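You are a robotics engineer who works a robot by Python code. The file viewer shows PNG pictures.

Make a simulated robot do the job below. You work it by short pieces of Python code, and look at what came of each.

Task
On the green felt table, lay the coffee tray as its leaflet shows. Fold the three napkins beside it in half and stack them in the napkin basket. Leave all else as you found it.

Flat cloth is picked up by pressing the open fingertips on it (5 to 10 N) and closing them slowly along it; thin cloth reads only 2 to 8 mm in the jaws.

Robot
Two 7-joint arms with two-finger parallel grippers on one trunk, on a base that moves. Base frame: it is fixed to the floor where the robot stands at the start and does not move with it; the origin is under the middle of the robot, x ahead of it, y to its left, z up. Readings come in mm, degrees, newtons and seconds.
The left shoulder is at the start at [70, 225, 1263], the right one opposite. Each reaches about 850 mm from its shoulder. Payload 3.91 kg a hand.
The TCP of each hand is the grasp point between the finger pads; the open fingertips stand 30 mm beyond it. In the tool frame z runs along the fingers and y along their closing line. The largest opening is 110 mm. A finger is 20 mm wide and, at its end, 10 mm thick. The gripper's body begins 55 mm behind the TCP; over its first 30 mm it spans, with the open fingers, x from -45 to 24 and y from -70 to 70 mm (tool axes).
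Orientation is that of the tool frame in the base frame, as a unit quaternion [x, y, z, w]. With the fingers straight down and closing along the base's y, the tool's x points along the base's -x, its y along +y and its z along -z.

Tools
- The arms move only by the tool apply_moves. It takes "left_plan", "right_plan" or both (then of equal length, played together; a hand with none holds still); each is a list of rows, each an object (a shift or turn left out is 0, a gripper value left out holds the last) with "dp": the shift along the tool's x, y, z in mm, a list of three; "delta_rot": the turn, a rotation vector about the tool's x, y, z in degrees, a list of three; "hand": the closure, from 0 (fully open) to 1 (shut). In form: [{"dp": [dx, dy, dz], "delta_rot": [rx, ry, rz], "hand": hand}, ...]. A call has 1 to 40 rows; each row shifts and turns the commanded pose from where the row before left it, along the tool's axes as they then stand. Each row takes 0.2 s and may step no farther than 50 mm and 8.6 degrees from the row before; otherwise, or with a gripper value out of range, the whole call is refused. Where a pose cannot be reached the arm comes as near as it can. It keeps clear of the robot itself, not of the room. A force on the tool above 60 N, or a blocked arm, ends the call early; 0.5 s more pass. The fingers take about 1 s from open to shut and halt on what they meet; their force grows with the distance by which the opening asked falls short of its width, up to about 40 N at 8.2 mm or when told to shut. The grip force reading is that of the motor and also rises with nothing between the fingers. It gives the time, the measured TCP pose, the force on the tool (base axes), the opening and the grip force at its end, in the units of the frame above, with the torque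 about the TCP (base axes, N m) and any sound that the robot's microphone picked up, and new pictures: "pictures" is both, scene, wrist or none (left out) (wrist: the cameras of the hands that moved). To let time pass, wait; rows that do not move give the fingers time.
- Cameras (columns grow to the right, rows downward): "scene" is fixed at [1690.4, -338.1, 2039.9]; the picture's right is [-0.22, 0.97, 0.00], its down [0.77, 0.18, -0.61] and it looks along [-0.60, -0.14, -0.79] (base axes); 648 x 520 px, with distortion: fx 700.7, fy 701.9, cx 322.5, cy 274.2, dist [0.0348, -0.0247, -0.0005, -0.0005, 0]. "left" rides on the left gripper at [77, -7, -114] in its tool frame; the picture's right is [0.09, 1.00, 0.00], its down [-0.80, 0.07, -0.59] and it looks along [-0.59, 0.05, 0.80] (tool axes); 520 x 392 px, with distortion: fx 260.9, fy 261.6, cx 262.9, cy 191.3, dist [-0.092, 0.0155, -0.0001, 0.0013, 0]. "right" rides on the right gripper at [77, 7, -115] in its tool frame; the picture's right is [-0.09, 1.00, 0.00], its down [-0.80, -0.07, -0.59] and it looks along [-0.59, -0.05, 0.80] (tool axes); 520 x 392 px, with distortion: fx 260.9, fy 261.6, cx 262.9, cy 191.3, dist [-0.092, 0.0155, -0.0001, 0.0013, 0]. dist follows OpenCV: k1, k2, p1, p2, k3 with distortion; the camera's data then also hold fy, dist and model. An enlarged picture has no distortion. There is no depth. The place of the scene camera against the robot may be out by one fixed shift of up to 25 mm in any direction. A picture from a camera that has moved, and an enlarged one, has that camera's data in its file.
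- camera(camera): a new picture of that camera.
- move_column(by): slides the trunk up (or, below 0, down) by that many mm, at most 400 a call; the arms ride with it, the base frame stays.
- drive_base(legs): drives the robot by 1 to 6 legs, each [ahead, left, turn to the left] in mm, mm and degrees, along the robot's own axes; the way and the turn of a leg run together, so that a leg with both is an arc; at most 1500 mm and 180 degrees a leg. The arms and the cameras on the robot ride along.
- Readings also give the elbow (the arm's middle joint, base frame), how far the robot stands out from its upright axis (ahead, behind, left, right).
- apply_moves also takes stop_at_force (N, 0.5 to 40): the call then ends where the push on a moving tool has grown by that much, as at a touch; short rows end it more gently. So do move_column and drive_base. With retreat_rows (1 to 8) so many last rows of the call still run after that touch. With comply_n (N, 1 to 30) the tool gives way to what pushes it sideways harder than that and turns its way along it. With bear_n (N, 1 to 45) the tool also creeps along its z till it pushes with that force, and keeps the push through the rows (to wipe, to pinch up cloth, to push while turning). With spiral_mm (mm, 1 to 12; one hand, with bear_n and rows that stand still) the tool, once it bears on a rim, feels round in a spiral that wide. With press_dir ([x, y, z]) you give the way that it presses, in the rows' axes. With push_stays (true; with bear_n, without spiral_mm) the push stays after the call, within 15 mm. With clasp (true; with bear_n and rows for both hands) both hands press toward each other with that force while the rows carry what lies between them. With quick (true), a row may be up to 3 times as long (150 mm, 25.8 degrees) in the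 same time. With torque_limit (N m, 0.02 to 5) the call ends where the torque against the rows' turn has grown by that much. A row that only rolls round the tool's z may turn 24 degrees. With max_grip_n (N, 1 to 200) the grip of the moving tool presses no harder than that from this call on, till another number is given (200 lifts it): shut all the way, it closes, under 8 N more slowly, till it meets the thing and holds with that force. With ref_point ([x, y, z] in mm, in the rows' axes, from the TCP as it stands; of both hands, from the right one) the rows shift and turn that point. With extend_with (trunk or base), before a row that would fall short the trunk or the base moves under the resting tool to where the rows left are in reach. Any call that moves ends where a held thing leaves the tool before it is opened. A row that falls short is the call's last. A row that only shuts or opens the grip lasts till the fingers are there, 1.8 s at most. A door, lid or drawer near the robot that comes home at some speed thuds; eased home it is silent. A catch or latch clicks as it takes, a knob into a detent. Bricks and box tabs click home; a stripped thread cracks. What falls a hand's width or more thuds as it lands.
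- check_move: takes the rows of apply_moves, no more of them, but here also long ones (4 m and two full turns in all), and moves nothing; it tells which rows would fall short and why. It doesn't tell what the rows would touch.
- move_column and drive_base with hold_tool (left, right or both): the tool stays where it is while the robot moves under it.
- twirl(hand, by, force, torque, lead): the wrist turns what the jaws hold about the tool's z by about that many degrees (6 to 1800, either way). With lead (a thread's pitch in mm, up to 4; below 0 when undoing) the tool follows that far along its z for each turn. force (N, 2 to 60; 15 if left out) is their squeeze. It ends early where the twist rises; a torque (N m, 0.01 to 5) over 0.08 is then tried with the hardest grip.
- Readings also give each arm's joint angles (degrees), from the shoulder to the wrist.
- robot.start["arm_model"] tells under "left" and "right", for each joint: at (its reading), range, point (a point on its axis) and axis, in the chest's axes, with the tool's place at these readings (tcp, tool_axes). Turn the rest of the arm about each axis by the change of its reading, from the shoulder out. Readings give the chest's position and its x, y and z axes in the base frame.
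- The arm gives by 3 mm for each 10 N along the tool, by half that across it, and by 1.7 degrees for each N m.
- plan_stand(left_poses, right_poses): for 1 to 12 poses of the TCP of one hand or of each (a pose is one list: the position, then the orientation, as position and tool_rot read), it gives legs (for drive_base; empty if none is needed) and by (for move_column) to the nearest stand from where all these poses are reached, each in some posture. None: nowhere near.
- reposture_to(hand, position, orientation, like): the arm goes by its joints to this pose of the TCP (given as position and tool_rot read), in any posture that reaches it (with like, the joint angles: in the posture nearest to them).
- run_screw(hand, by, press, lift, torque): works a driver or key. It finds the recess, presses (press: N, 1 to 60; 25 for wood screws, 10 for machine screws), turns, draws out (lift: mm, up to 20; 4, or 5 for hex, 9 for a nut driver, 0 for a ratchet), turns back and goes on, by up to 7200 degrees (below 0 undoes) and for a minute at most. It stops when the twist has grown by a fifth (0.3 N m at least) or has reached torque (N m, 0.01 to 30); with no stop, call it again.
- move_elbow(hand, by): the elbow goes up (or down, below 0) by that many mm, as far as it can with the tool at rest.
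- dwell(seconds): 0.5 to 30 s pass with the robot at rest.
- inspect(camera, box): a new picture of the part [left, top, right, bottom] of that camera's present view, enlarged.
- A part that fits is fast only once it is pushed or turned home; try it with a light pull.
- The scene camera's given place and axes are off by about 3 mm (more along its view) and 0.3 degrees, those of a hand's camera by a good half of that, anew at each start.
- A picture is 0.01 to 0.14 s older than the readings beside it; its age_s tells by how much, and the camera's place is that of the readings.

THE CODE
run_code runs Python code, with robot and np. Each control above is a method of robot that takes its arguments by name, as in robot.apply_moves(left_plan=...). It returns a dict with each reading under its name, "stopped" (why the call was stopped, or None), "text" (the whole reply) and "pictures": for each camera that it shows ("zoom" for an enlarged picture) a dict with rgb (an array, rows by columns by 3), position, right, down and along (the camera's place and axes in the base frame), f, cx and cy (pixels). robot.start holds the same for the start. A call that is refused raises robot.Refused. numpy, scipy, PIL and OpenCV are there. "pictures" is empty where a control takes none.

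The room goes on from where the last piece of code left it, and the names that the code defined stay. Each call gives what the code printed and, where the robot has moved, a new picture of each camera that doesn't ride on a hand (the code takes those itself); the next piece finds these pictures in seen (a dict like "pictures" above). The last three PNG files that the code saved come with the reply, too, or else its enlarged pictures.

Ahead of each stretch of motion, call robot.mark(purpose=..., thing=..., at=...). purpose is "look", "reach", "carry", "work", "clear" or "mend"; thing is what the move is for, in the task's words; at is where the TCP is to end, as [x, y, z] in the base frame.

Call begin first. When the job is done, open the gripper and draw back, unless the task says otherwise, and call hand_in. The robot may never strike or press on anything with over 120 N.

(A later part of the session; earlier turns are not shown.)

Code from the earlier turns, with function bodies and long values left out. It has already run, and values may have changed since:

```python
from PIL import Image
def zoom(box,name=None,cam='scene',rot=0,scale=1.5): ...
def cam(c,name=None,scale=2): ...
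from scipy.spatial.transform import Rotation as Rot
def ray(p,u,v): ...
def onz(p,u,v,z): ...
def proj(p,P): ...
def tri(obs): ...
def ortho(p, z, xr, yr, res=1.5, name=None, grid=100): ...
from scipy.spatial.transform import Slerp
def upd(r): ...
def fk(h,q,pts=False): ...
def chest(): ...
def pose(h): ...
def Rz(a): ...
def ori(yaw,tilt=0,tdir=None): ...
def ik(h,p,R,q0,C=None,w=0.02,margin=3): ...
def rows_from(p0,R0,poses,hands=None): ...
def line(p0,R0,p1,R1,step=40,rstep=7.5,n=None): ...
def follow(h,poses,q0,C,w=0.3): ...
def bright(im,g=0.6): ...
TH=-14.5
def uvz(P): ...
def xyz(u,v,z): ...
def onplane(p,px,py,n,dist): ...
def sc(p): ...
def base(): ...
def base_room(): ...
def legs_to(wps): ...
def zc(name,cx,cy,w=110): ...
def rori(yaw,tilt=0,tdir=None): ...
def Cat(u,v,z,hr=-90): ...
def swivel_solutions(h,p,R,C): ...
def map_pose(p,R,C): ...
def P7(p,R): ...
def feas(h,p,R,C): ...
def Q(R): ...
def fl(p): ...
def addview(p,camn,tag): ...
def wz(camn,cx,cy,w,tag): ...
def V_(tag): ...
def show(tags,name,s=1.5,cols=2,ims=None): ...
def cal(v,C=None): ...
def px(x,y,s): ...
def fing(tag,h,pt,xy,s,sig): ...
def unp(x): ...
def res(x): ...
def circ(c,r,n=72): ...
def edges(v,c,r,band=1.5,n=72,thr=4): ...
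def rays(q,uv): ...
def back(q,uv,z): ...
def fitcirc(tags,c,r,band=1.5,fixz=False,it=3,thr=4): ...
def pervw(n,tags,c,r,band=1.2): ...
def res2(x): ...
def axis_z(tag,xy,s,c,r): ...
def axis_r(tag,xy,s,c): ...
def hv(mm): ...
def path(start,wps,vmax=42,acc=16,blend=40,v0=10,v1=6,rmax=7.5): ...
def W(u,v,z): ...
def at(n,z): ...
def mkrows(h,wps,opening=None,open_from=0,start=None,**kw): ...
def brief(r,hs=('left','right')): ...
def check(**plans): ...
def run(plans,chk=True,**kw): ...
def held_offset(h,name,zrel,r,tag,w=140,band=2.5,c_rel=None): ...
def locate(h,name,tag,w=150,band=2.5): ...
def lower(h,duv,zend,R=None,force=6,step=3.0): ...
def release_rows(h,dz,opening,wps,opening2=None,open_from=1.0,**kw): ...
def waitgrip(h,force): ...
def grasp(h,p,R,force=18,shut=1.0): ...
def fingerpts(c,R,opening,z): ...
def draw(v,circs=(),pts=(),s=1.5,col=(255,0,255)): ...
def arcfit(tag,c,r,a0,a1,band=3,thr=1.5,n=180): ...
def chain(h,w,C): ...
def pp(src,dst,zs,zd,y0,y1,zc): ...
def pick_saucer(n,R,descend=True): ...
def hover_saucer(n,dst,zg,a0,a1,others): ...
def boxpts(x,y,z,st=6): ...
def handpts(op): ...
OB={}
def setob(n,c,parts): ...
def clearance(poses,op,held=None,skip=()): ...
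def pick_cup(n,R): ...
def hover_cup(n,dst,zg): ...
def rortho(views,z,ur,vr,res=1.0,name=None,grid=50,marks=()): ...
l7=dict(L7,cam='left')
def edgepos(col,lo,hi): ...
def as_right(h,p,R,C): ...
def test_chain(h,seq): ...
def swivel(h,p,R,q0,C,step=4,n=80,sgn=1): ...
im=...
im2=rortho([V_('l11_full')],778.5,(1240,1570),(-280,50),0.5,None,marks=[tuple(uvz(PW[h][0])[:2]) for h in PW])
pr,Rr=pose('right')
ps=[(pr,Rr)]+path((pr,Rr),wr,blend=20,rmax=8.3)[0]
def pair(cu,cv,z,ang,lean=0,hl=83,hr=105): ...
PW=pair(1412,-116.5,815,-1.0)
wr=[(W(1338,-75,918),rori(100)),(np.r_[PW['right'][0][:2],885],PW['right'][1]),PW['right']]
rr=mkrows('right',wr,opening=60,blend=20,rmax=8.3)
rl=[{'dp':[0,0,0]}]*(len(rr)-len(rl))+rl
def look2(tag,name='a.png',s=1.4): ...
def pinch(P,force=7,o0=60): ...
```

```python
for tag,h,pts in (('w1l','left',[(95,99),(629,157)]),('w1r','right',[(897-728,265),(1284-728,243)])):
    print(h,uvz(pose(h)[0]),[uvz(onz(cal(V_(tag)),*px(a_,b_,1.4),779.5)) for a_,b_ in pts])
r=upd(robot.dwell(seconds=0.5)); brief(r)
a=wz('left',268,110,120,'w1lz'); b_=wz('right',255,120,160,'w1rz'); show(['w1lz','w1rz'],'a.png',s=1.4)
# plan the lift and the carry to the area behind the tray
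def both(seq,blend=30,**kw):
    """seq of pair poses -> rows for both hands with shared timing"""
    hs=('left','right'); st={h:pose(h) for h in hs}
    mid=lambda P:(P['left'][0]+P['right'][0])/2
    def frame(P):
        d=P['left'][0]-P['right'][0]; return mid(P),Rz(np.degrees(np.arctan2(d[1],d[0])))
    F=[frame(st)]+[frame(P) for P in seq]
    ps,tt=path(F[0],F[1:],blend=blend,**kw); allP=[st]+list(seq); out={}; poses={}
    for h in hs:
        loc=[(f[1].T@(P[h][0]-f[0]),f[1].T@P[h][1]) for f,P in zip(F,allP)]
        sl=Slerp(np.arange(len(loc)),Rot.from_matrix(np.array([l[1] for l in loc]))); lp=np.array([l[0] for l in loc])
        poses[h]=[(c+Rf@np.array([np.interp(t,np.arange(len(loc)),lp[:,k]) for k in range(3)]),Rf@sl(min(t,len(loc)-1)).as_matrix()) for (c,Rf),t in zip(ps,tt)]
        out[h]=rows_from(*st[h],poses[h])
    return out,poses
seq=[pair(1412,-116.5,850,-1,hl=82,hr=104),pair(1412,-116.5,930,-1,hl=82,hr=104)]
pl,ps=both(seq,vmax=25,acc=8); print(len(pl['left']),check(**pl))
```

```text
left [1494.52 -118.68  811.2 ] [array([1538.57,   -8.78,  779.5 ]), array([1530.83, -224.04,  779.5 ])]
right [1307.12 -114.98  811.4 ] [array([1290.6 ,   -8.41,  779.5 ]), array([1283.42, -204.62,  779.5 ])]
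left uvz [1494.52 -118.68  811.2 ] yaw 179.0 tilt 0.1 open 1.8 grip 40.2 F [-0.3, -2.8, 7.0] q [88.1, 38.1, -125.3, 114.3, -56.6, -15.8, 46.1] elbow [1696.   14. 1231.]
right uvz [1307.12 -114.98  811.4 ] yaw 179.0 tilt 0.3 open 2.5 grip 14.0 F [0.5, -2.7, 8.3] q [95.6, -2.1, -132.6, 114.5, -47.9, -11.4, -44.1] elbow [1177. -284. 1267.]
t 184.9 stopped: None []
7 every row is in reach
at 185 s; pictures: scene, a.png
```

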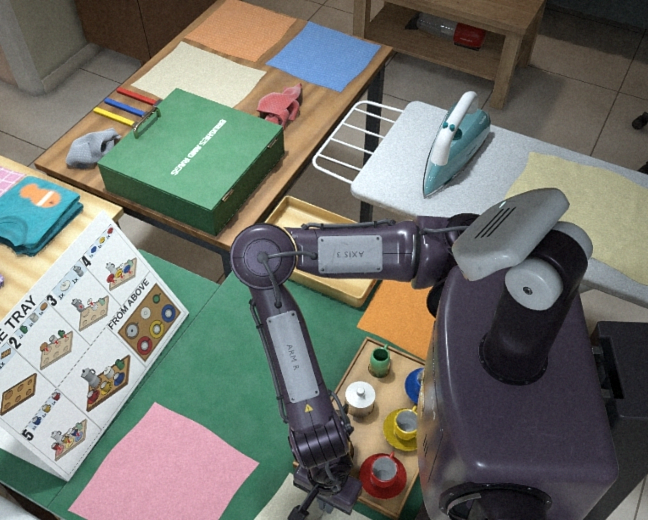

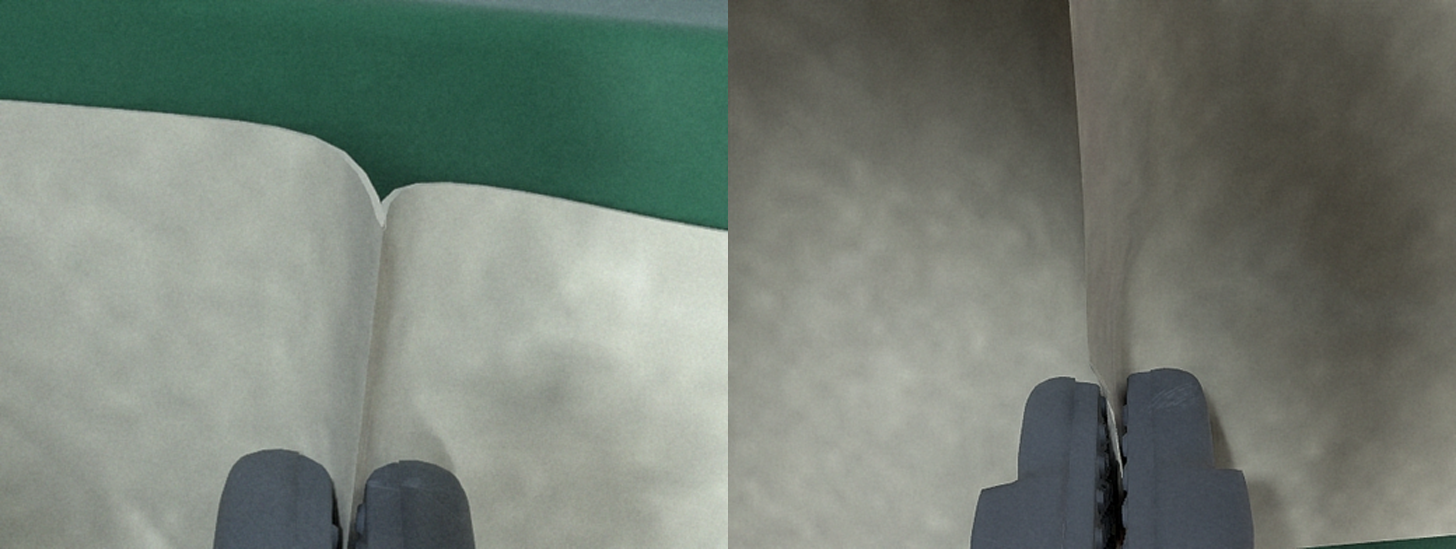

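```python
seq=[pair(1413,-117,850,-1,hl=81,hr=104.5),pair(1415,-125,948,-1,hl=81,hr=104.5)]
pl,ps=both(seq,vmax=25,acc=8)
robot.mark(purpose='work',thing='white napkin',at=fl(seq[-1]['right'][0]))
r=run(pl); look2('w2')
v=wz('scene',300,470,130,'s_w2'); show(['s_w2'],'b.png')
```

```text
left uvz [1496.18 -125.48  945.2 ] yaw 179.0 tilt 0.1 open 1.8 grip 40.2 F [-2.0, -1.0, 0.6] q [105.4, 43.9, -115.6, 127.4, -71.7, -0.2, 55.2] elbow [1707.   45. 1302.]
right uvz [1310.26 -122.33  945.9 ] yaw 179.0 tilt 0.3 open 2.2 grip 13.8 F [-0.6, -0.2, 0.0] q [113.7, 6.6, -116.4, 128.0, -57.9, 5.3, -37.0] elbow [1129. -283. 1362.]
t 187.4 stopped: None []
at 188 s; pictures: scene, a.png, b.png
```

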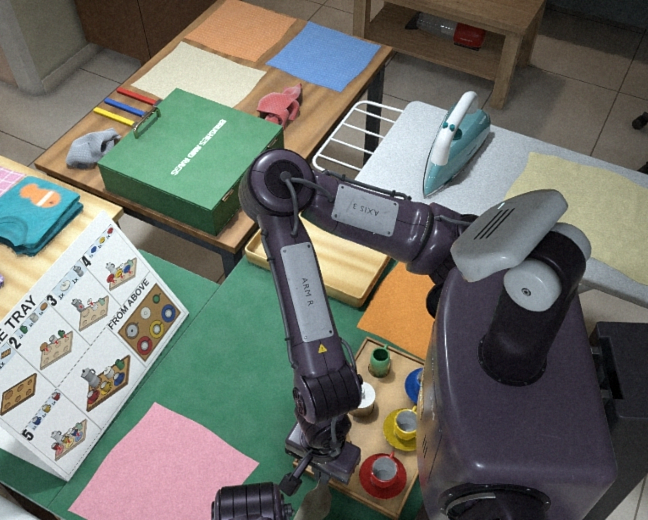

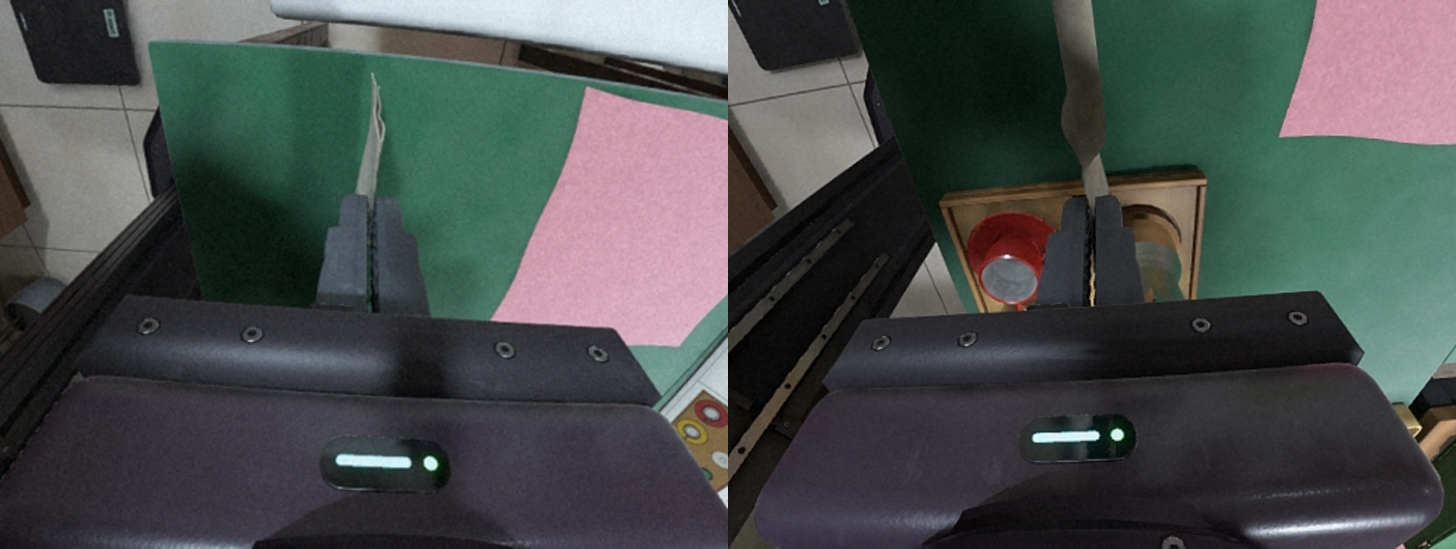

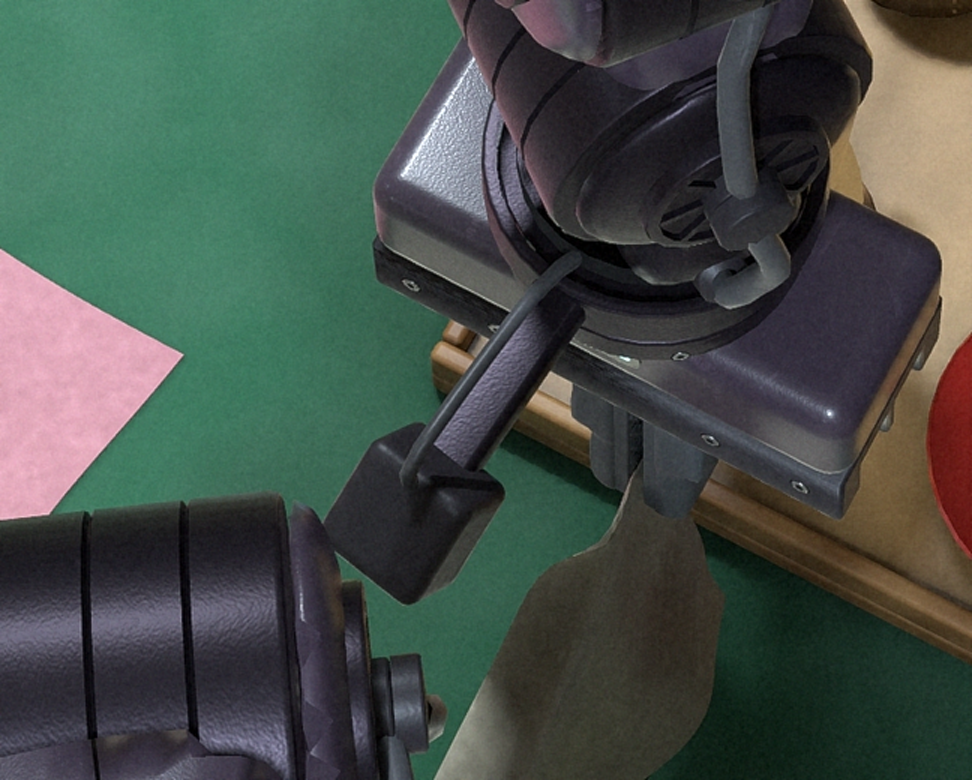

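```python
wz('left',268,95,130,'w2lz'); wz('right',255,80,200,'w2rz'); show(['w2lz','w2rz'],'a.png',s=1.5)
def rel_check(seqs):
    """seqs: list of (pair pose, stand); checked from the present pose with the stands mapped onto the present one"""
    pl={h:rows_from(*pose(h),[map_pose(*P[h],C) for P,C in seqs]) for h in('left','right')}; return check(**pl)
HL,HR=81,104.5
def pr_(u,v,z,a,lean=0): return pair(u,v,z,a,lean,HL,HR)
b,hd=base_room(); CL=Cat(b[0],b[1],1253,hd); CK=Cat(1018,105,1253,-126)
seqs=[(pr_(1395,-250,955,-8),CL),(pr_(1370,-340,960,-20),CL),(pr_(1350,-380,960,-29),CL),(pr_(900,-390,950,-90),CK),(pr_(850,-390,915,-90),CK),(pr_(760,-390,830,-90),CK),(pr_(745,-390,820,-90,12),CK),(pr_(725,-390,880,-90,5),CK)]
print(rel_check(seqs))
# where the napkin's middle goes while the base drives
cL=CL[1].T@(W(1350,-380,960)-CL[0]); print(cL,uvz(CK[0]+CK[1]@cL))
cK=CK[1].T@(W(930,-390,950)-CK[0]); print(cK,uvz(CL[0]+CL[1]@cK))
```

```text
left hand would fall short: row 7, 8 (row 7: joint 3 at its end (1 is at the shoulder); short by 9.0 mm and 6.0 degrees; another posture of the arm reaches the last pose; with extend_with the robot looks for a place from which the rows are in reach)
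[ 524.3   -77.12 -293.  ] [ 645.08 -277.08  960.  ]
[ 448.19  219.76 -303.  ] [1587.91 -186.79  950.  ]
at 188 s; pictures: scene, a.png
```

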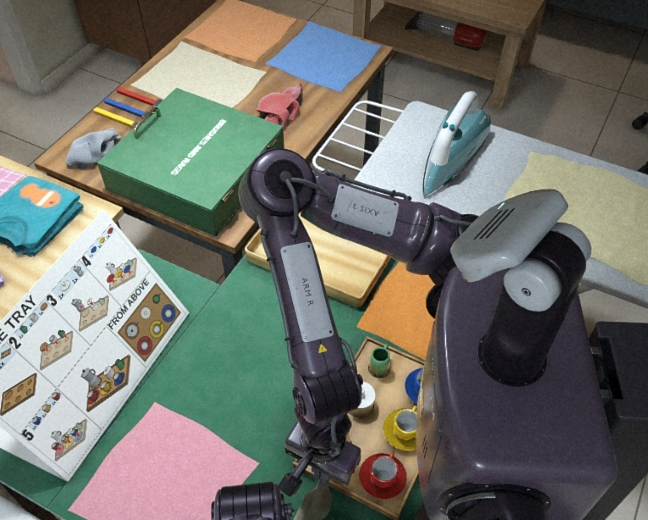

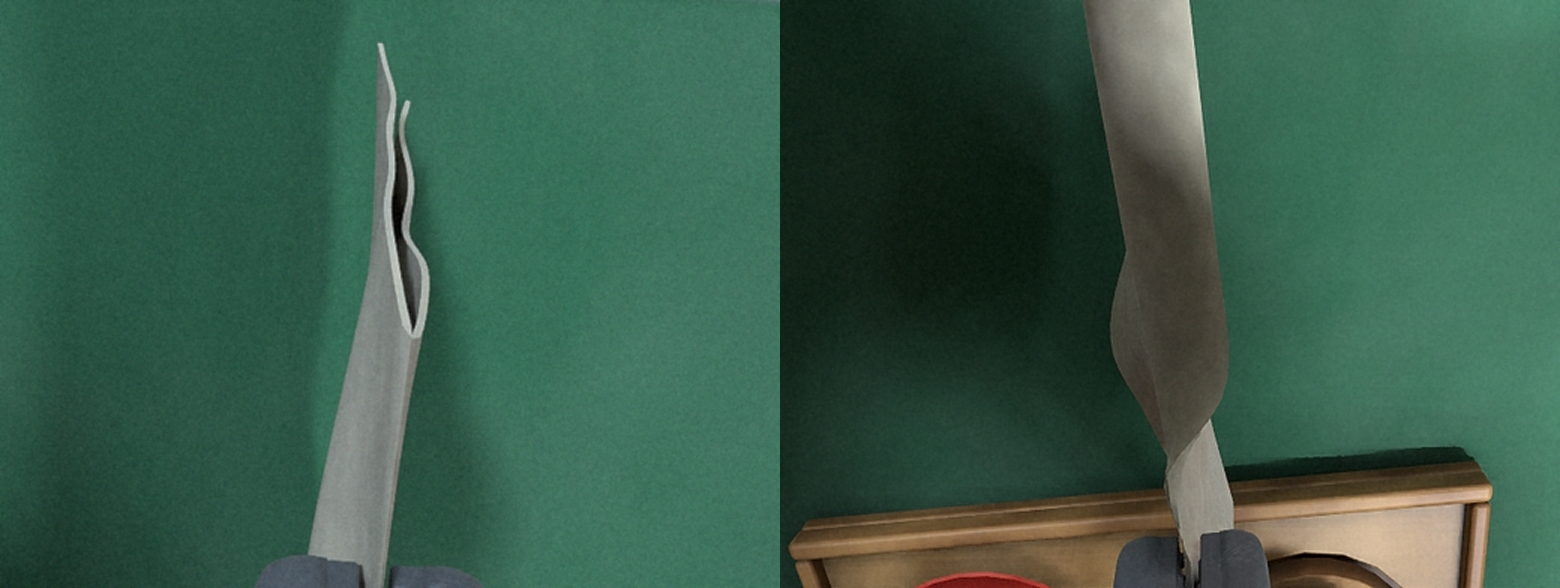

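```python
def sweep(P,C0,C1,n=24):
    """clearance of hands and hanging napkin while the base drives from stand C0 to C1 (constant twist)"""
    h0=np.degrees(np.arctan2(C0[1][1,0],C0[1][0,0])); h1=np.degrees(np.arctan2(C1[1][1,0],C1[1][0,0])); th=h1-h0
    if abs(th)<0.01: th=0.01
    A=np.eye(2)-Rz(th)[:2,:2]; cen=np.linalg.solve(A,C1[0][:2]-Rz(th)[:2,:2]@C0[0][:2]); cen=np.r_[cen,0]
    out={h:[(cen+Rz(th*t)@(P[h][0]-cen),Rz(th*t)@P[h][1]) for t in np.linspace(0,1,n)] for h in P}
    bs=np.array([uvz(cen+Rz(th*t)@(C0[0]-cen))[:2] for t in np.linspace(0,1,n)])
    legd=min(np.linalg.norm(bs-np.array(k),axis=1).min() for k in((729,25),(1494,15),(1360,485),(655,412)))
    return out,legd,bs[:,1].min()
def napclear(ps):
    best={}
    for (pl_,_),(prr,_) in zip(ps['left'],ps['right']):
        d=(pl_-prr)/np.linalg.norm(pl_-prr)
        for t in np.arange(-25,232,8):
            q=prr+d*t
            for n,parts in OB.items():
                for x,y,r_,zt in parts:
                    best[n]=min(best.get(n,1e9),np.hypot(max(np.hypot(q[0]-x,q[1]-y)-r_-8,0),max(q[2]-145-zt,0)))
    return {k:round(v_) for k,v_ in best.items() if v_<60}
def relpair(C,ahead,left,z,ang):
    c=uvz(C[0]+C[1]@np.array([ahead,left,0])); hd=np.degrees(np.arctan2(C[1][1,0],C[1][0,0]))-TH
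    return pr_(c[0],c[1],z,hd+ang)
for K in [(1018,105,-126),(1018,100,-122),(1015,110,-130)]:
    CK=Cat(K[0],K[1],1253,K[2]); P0=relpair(CL,490,55,965,-90-K[2]+4); print('K',K,uvz(P0['left'][0]),uvz(P0['right'][0]))
    sw,ld,vm=sweep(P0,CL,CK); print(' leg',round(ld),round(vm),napclear(sw),clearance(sw['right'],4),'ends',uvz(sw['left'][-1][0]),uvz(sw['right'][-1][0]))
    a=[(P0,CL),(pr_(712,-388,935,-90),CK),(pr_(712,-388,918,-90),CK),(pr_(765,-388,870,-90,-12),CK),(pr_(828,-388,825,-90,-22),CK),(pr_(870,-388,880,-90,-10),CK)]
    print(' +u',rel_check(a))
    a=[(P0,CL),(pr_(858,-388,935,-90),CK),(pr_(858,-388,918,-90),CK),(pr_(800,-388,870,-90,3),CK),(pr_(746,-388,825,-90,6),CK),(pr_(730,-388,880,-90,0),CK)]
    print(' -u',rel_check(a))
```

```text
K (1018, 105, -126) [1528.93 -328.24  965.  ] [1361.22 -248.97  965.  ]
 leg 297 88 {} {} ends [ 777.78 -407.79  965.  ] [ 764.84 -222.74  965.  ]
 +u every row is in reach
 -u every row is in reach
K (1018, 100, -122) [1526.33 -333.27  965.  ] [1364.57 -242.49  965.  ]
 leg 296 86 {} {} ends [ 808.51 -428.88  965.  ] [ 795.57 -243.84  965.  ]
 +u every row is in reach
 -u left hand would fall short: row 5 (row 5: joint 3 at its end (1 is at the shoulder); short by 16.0 mm and 1.0 degrees; another posture of the arm reaches the last pose; with extend_with the robot looks for a place from which the rows are in reach)
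K (1015, 110, -130) [1531.16 -323.05  965.  ] [1358.33 -255.67  965.  ]
 leg 295 89 {} {} ends [ 745.25 -384.58  965.  ] [ 732.31 -199.53  965.  ]
 +u right hand would fall short: row 5, 6 (row 5: the arm would meet the robot's body; short by 29.0 mm and 4.0 degrees; no clear posture reaches the last pose from here; it does with the base 0.0 mm ahead and 100.0 to the left; with extend_with the robot looks for a place from which the rows are in reach)
 -u every row is in reach
at 188 s; pictures: scene
```

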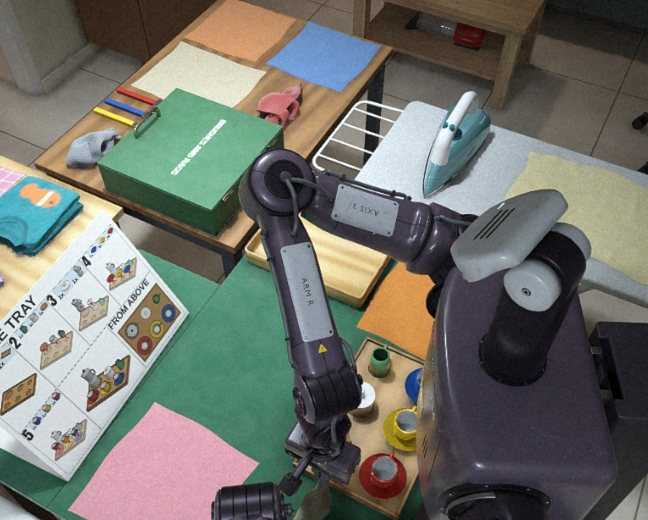

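```python
K=(1018,102,-124); CK=Cat(K[0],K[1],1253,K[2]); P0=relpair(CL,490,55,965,38)
pl,ps=both([P0],vmax=35,acc=10); print(len(pl['left']),napclear(ps),clearance(ps['right'],4))
robot.mark(purpose='carry',thing='white napkin',at=fl(pr_(828,-388,825,-90)['right'][0]))
r=run(pl)
legs=legs_to([K]); print(legs)
r=upd(robot.drive_base(legs=legs)); brief(r); print(base_room())
look2('w3'); v=wz('scene',320,235,200,'s_w3'); show(['s_w3'],'b.png',s=1.8)
```

```text
7 {'pot': 35} {}
left uvz [1528.3  -330.37  964.9 ] yaw 153.0 tilt 0.4 open 1.8 grip 39.8 F [-2.1, -0.9, 2.2] q [104.8, 17.3, -117.9, 77.8, -69.6, 18.1, 8.7] elbow [1621.  -63. 1315.]
right uvz [1362.44 -246.21  964.4 ] yaw 153.0 tilt 0.1 open 2.2 grip 14.1 F [0.3, -1.4, 0.4] q [113.1, 11.7, -118.7, 106.9, -60.9, 14.8, -34.8] elbow [1105. -294. 1357.]
t 190.1 stopped: None []
[[46.81108880846345, -186.29940181827482, -58.7]]
left uvz [ 790.64 -415.58  965.3 ] yaw 94.4 tilt 0.4 open 1.8 grip 40.0 F [-1.2, 0.2, -0.4] q [104.9, 17.3, -117.9, 77.9, -69.7, 18.2, 8.8] elbow [1069. -357. 1315.]
right uvz [ 776.01 -230.03  964.2 ] yaw 94.4 tilt 0.4 open 2.2 grip 14.2 F [-1.1, -1.1, -0.2] q [113.1, 11.7, -118.7, 107.0, -60.8, 14.8, -34.8] elbow [ 603.  -35. 1357.]
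t 193.1 stopped: None []
(array([1021.45,  101.79]), -123.9)
at 194 s; pictures: scene, a.png, b.png
```

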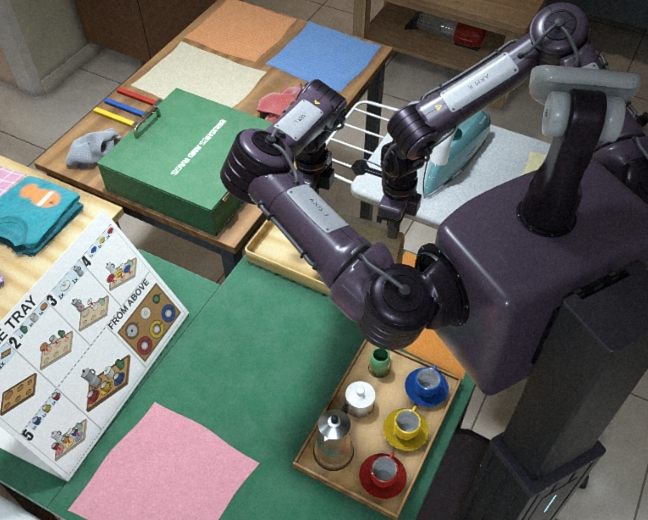

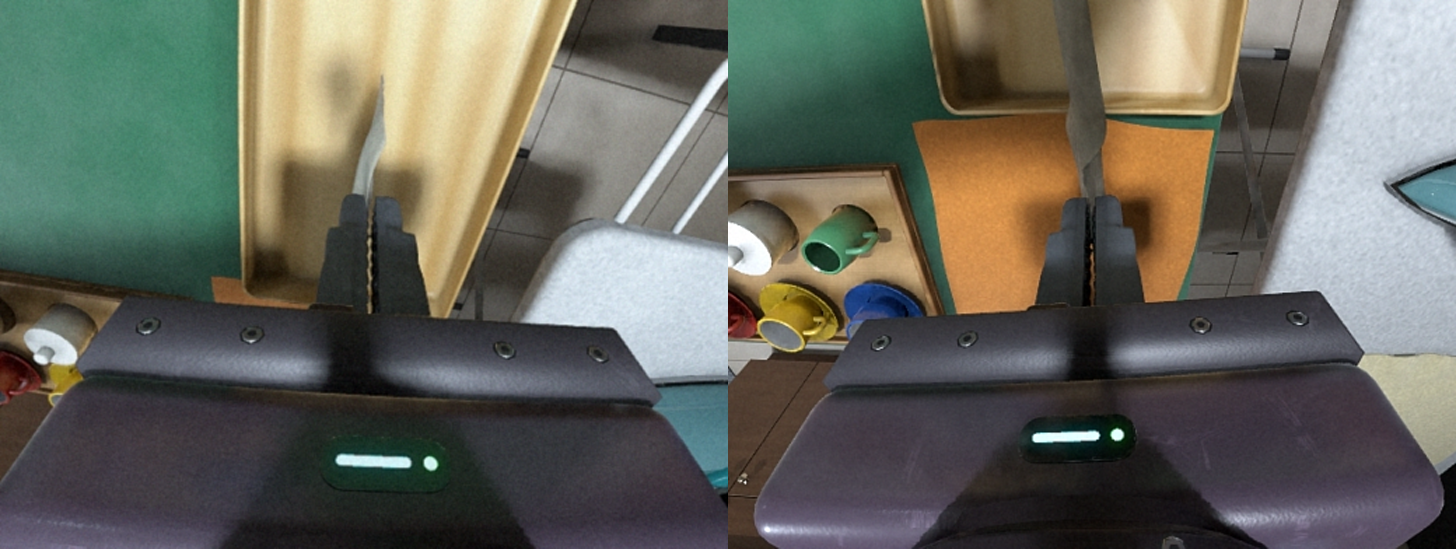

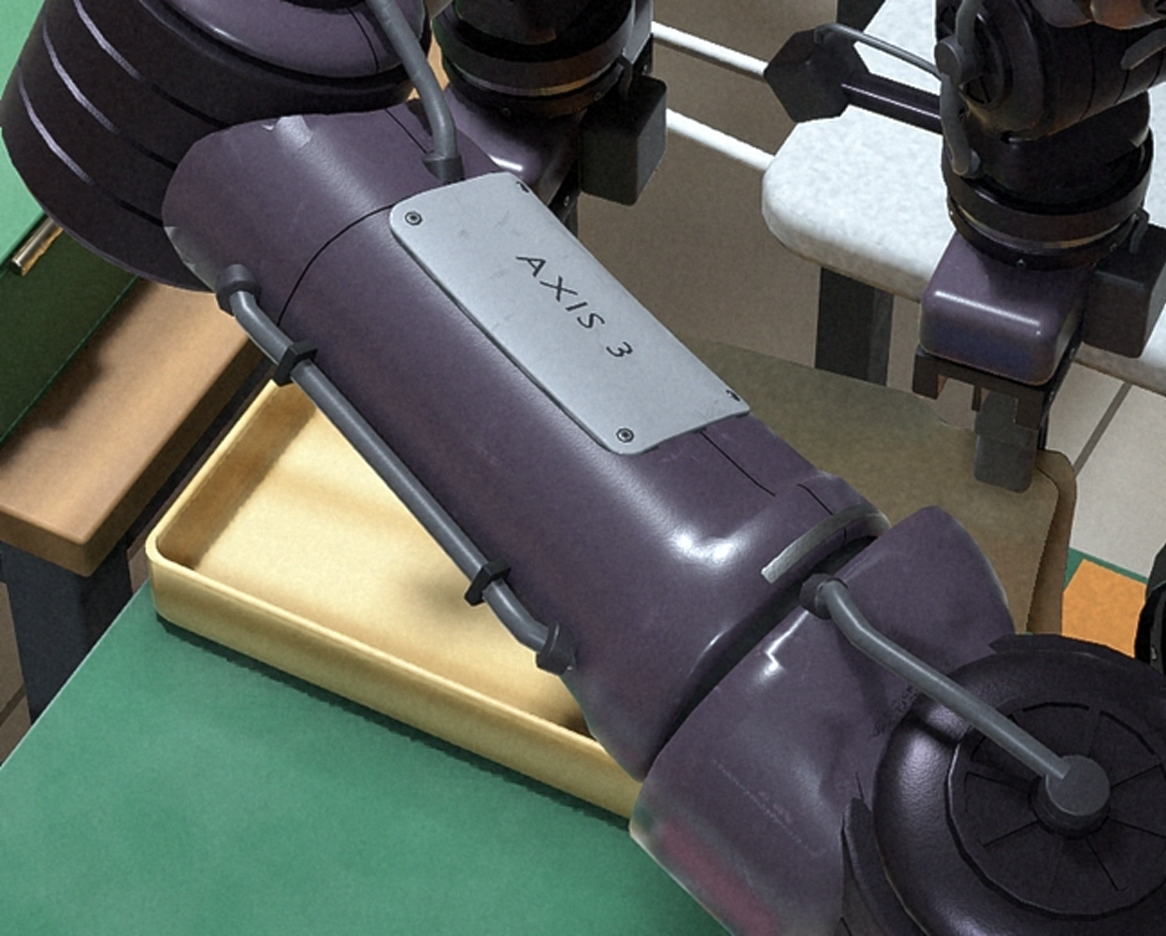

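```python
BANG=-90.8
def tipP(u,v,zt,lean=0):
    P=pr_(u,v,zt,BANG,lean); return {h:(p_-30*R_[:,2],R_) for h,(p_,R_) in P.items()}
def lay_seq(L,zf,v=-397,u_edge=719):
    u0=u_edge-7
    return [tipP(u0+2,v,zf+L+28),tipP(u0,v,zf+L+5),tipP(u0+23,v,zf+L-12,-3),tipP(u0+0.67*L,v,zf+0.48*L,-13),tipP(u_edge+L-4,v,zf+15,-22)]
seq=lay_seq(110,782)
plA,psA=both(seq[:2],blend=15,vmax=25,acc=8); plB,psB=both(seq,blend=12,vmax=20,acc=8)
print(len(plA['left']),len(plB['left']),check(**plB))
r=run(plA); look2('w4')
a=wz('left',268,95,200,'w4lz'); b_=wz('right',255,120,240,'w4rz'); show(['w4lz','w4rz'],'b.png',s=1.4)
```

```text
7 15 right hand would fall short: row 14 (row 14: the arm would meet the robot's body; short by 6.0 mm and 1.0 degrees; another posture of the arm reaches the last pose; with extend_with the robot looks for a place from which the rows are in reach)
left uvz [ 709.86 -479.85  927.3 ] yaw 89.3 tilt 0.1 open 1.8 grip 40.1 F [-2.0, 1.0, 1.1] q [91.4, -12.1, -139.5, 23.9, -65.5, 44.8, -11.1] elbow [ 942. -280. 1242.]
right uvz [ 715.72 -293.65  928.4 ] yaw 89.2 tilt 0.3 open 2.2 grip 14.1 F [-0.9, -0.1, 0.0] q [107.0, 8.3, -124.4, 87.3, -59.0, 18.0, -44.2] elbow [ 610.  -54. 1326.]
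t 197.7 stopped: None []
at 198 s; pictures: scene, a.png, b.png
```

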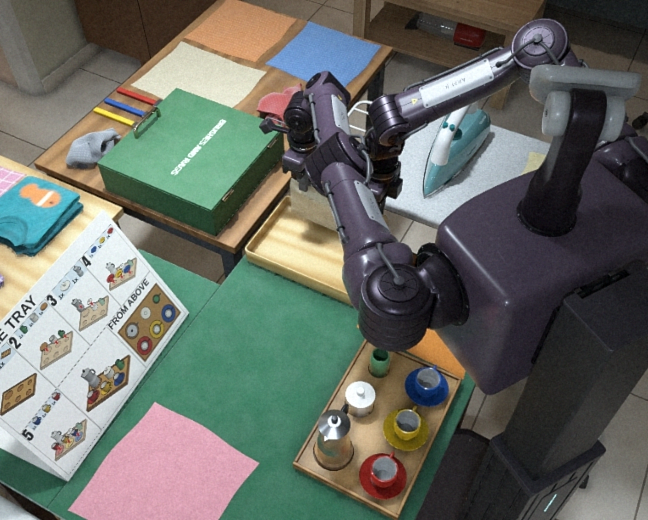

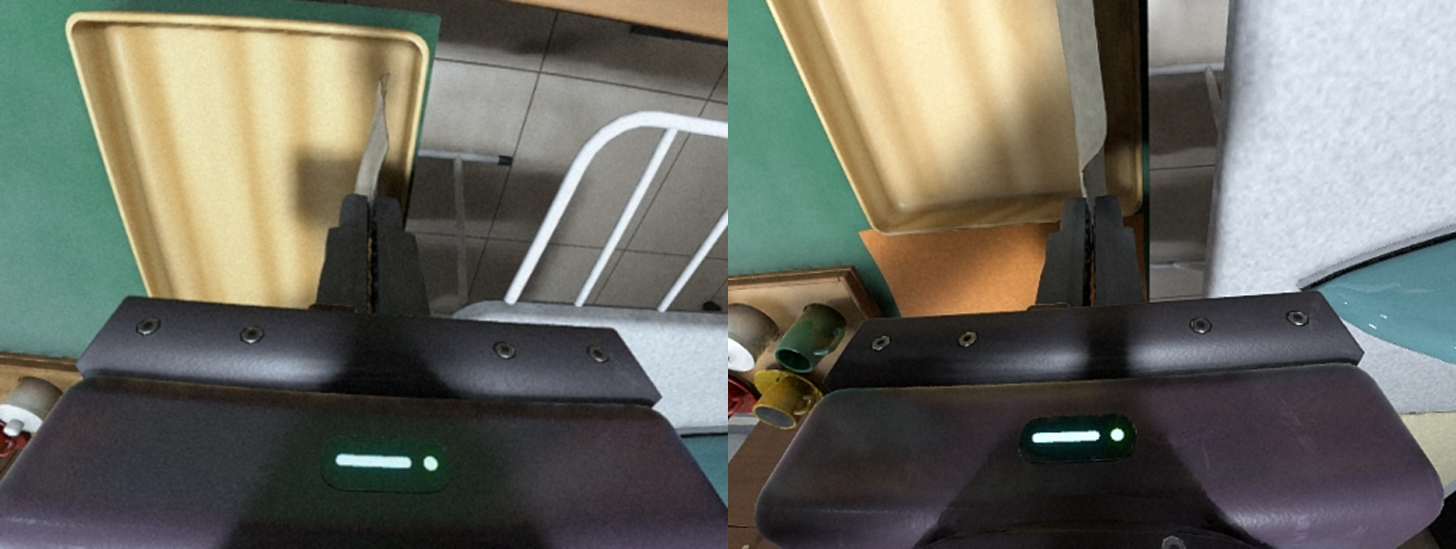

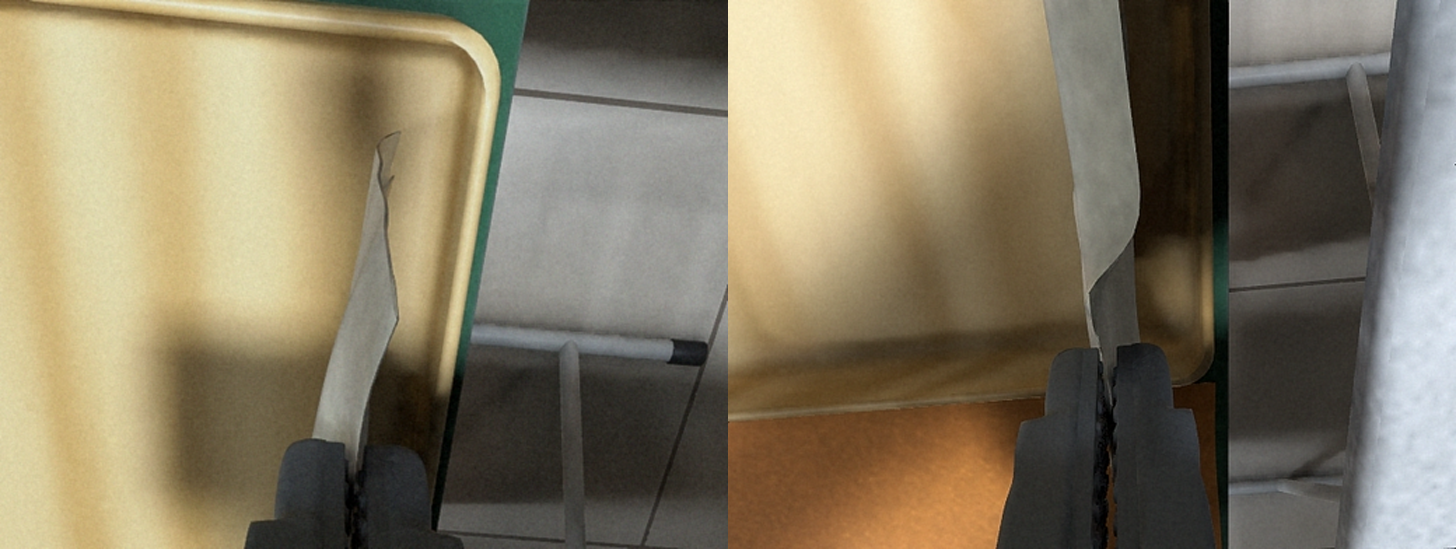

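```python
v=wz('scene',315,205,90,'s_w4'); pl_=uvz(pose('left')[0])
pts=[W(pl_[0],vv,z) for vv in(-525,-480) for z in(782,792,802,897)]
Image.fromarray(draw(v,[],pts,s=2)).save('a.png')
for ln in (-18,-15):
    seq=[tipP(735,-397,880,-3),tipP(786,-397,835,ln*0.6),tipP(825,-397,797,ln),tipP(850,-397,835,ln*0.6),tipP(870,-397,880,0)]
    pl,ps=both(seq,blend=12,vmax=20,acc=8); print(ln,check(**pl))
```

```text
-18 every row is in reach
-15 every row is in reach
at 198 s; pictures: scene, a.png
```

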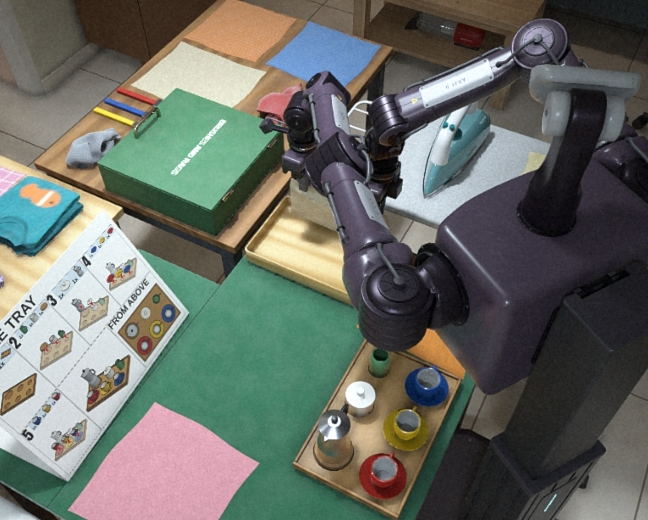

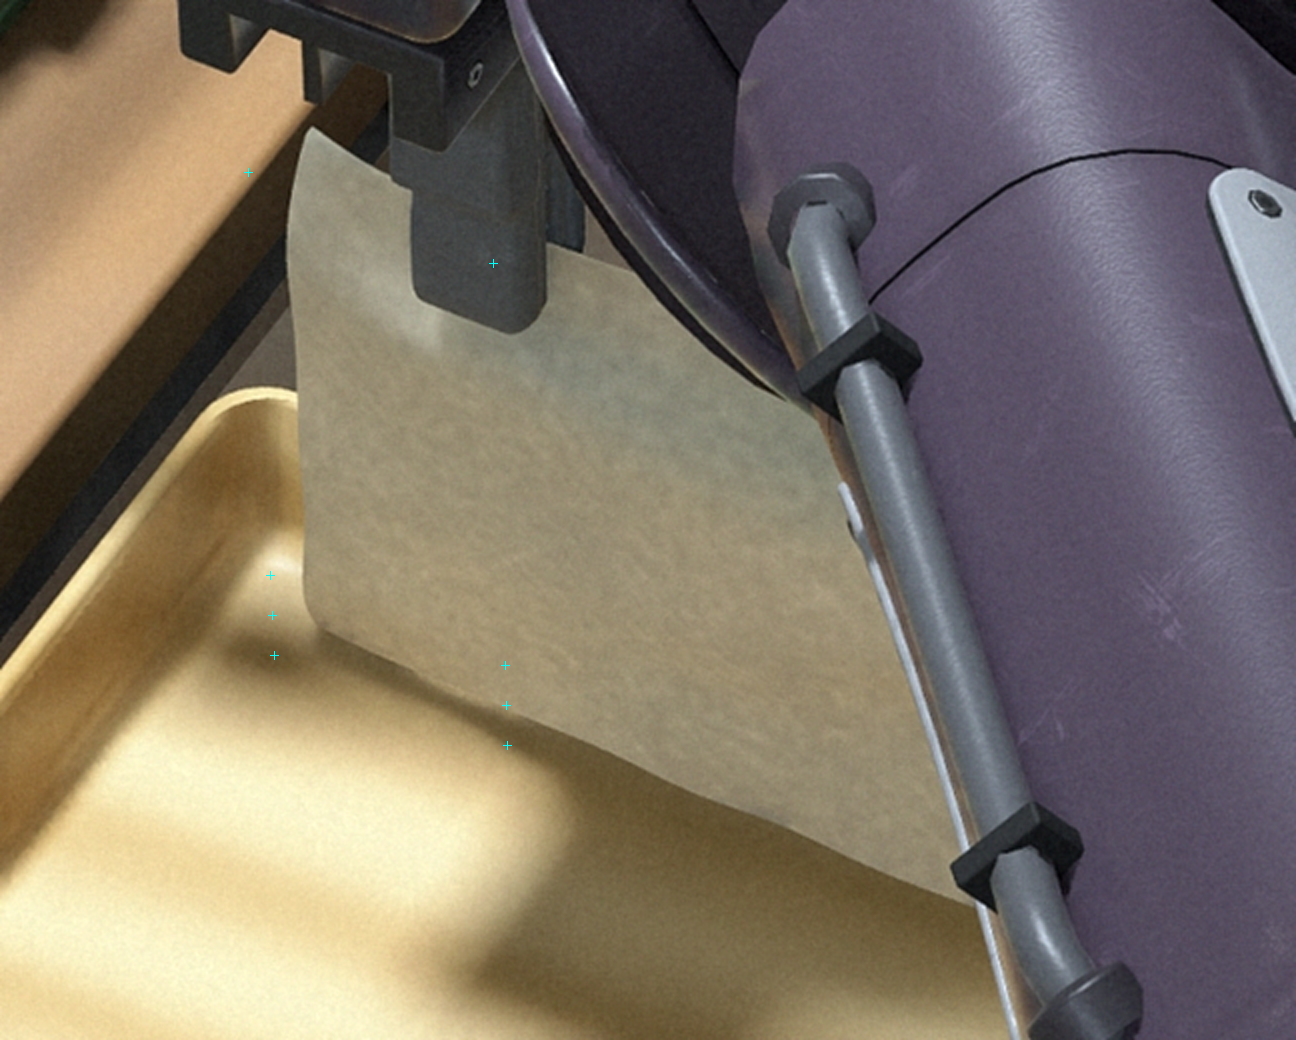

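```python
seq=[tipP(735,-397,880,-3),tipP(786,-397,835,-11),tipP(826,-397,797,-18)]
pl,ps=both(seq,blend=12,vmax=18,acc=6); print(len(pl['left']))
r=run(pl); look2('w5')
v=wz('scene',310,235,150,'s_w5'); show(['s_w5'],'b.png',s=1.8)
```

```text
10
left uvz [ 837.53 -477.1   825.7 ] yaw 89.2 tilt 17.9 open 1.8 grip 39.7 F [-2.2, -1.4, 0.1] q [85.1, 34.3, -116.4, 74.9, -43.3, 7.8, -12.8] elbow [1152. -378. 1219.]
right uvz [ 836.75 -293.13  824.5 ] yaw 89.3 tilt 18.0 open 2.2 grip 14.6 F [-1.7, -1.2, 1.3] q [87.6, -20.2, -124.6, 68.5, -72.5, 0.0, -32.2] elbow [ 739. -124. 1227.]
t 200.9 stopped: None []
at 201 s; pictures: scene, a.png, b.png
```

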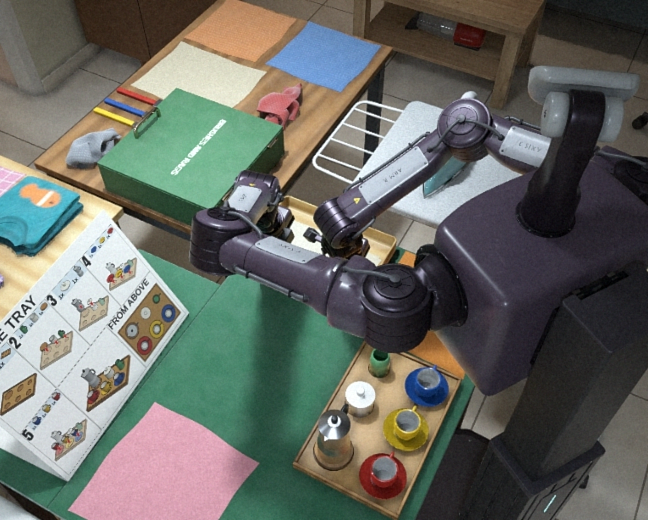

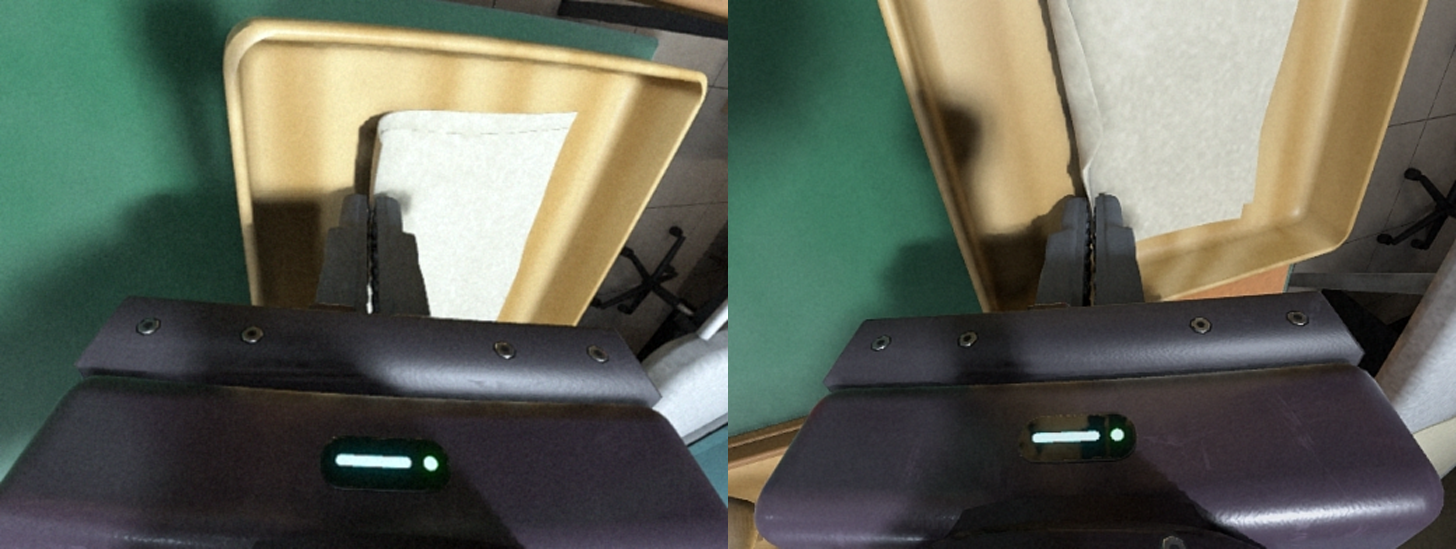

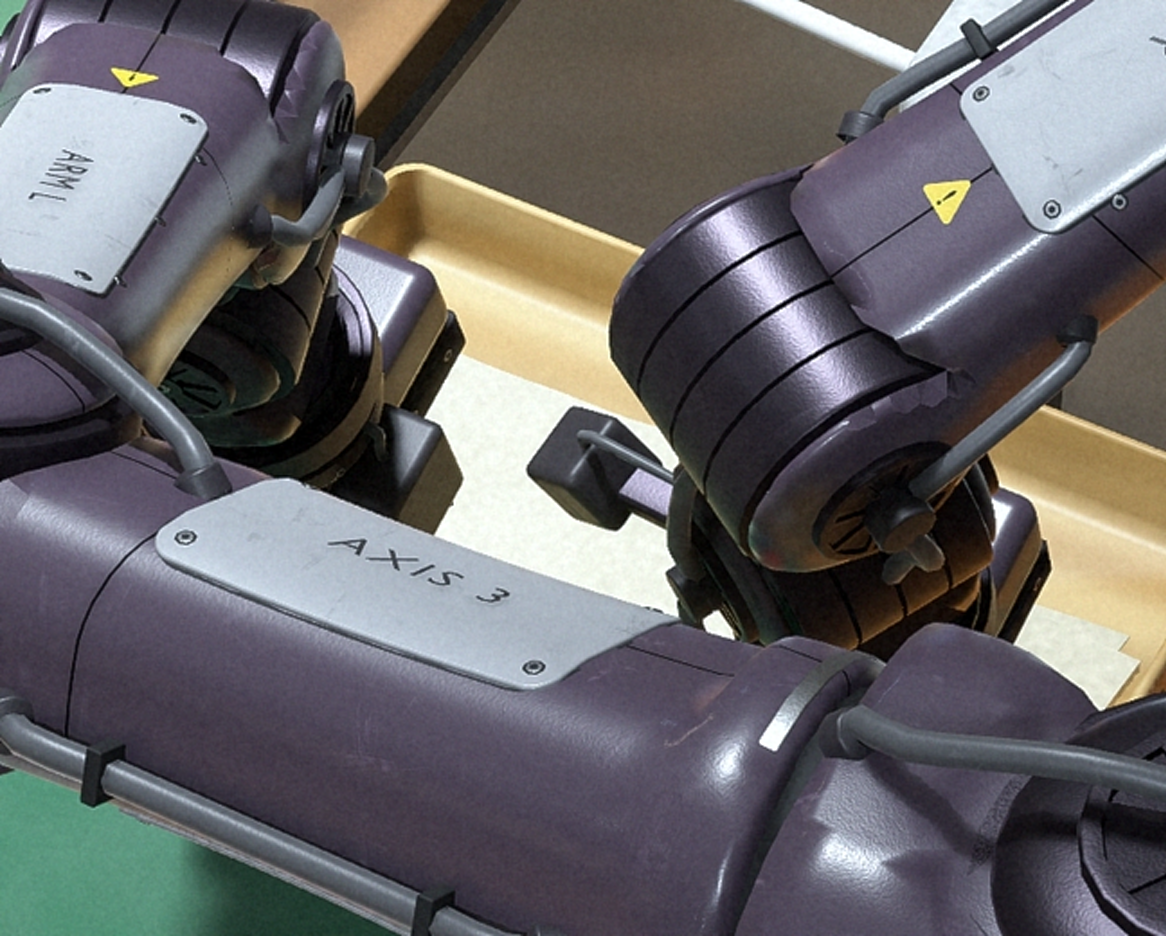

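```python
def let_go(u,v,zt,lean=-18):
    pl={}
    for h in('left','right'):
        p,R=pose(h); pl[h]=rows_from(p,R,[(p+xyz(2,0,1),R),(p+xyz(5,0,3),R)],[hv(23),None])+[{'dp':[0,0,0]}]*2
    run(pl,chk=False)
    pl,ps=both([tipP(u+14,v,zt+28,lean*0.7),tipP(u+40,v,zt+75,lean*0.2),tipP(u+50,v,zt+115,0)],blend=15,vmax=25,acc=7)
    return run(pl)
robot.mark(purpose='clear',thing='white napkin',at=fl(tipP(876,-397,912)['right'][0]))
r=let_go(826,-397,797); look2('w6')
v=wz('scene',320,245,170,'s_w6'); show(['s_w6'],'b.png',s=1.8)
```

```text
left uvz [ 842.02 -476.86  829.1 ] yaw 89.1 tilt 18.3 open 23.0 grip 0.1 F [-2.0, -0.9, 0.2] q [85.5, 35.7, -116.3, 76.5, -43.1, 7.3, -13.0] elbow [1160. -379. 1221.]
right uvz [ 841.72 -293.19  827.4 ] yaw 89.3 tilt 17.9 open 23.4 grip 0.1 F [-2.3, -0.6, 0.9] q [87.8, -20.8, -124.2, 68.3, -73.1, 0.2, -31.9] elbow [ 742. -125. 1228.]
t 202.4 stopped: None []
left uvz [ 873.31 -477.65  941.8 ] yaw 89.3 tilt 0.3 open 23.0 grip 0.1 F [-2.0, 0.8, 0.1] q [101.9, 30.1, -118.1, 78.6, -70.4, 13.9, -8.4] elbow [1132. -375. 1296.]
right uvz [ 877.29 -292.15  942.4 ] yaw 88.9 tilt 0.2 open 23.4 grip 0.1 F [-0.3, -1.1, -1.9] q [101.0, -7.0, -109.5, 86.1, -69.8, 11.8, -29.3] elbow [ 677. -102. 1300.]
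t 204.3 stopped: None []
at 204 s; pictures: scene, a.png, b.png
```

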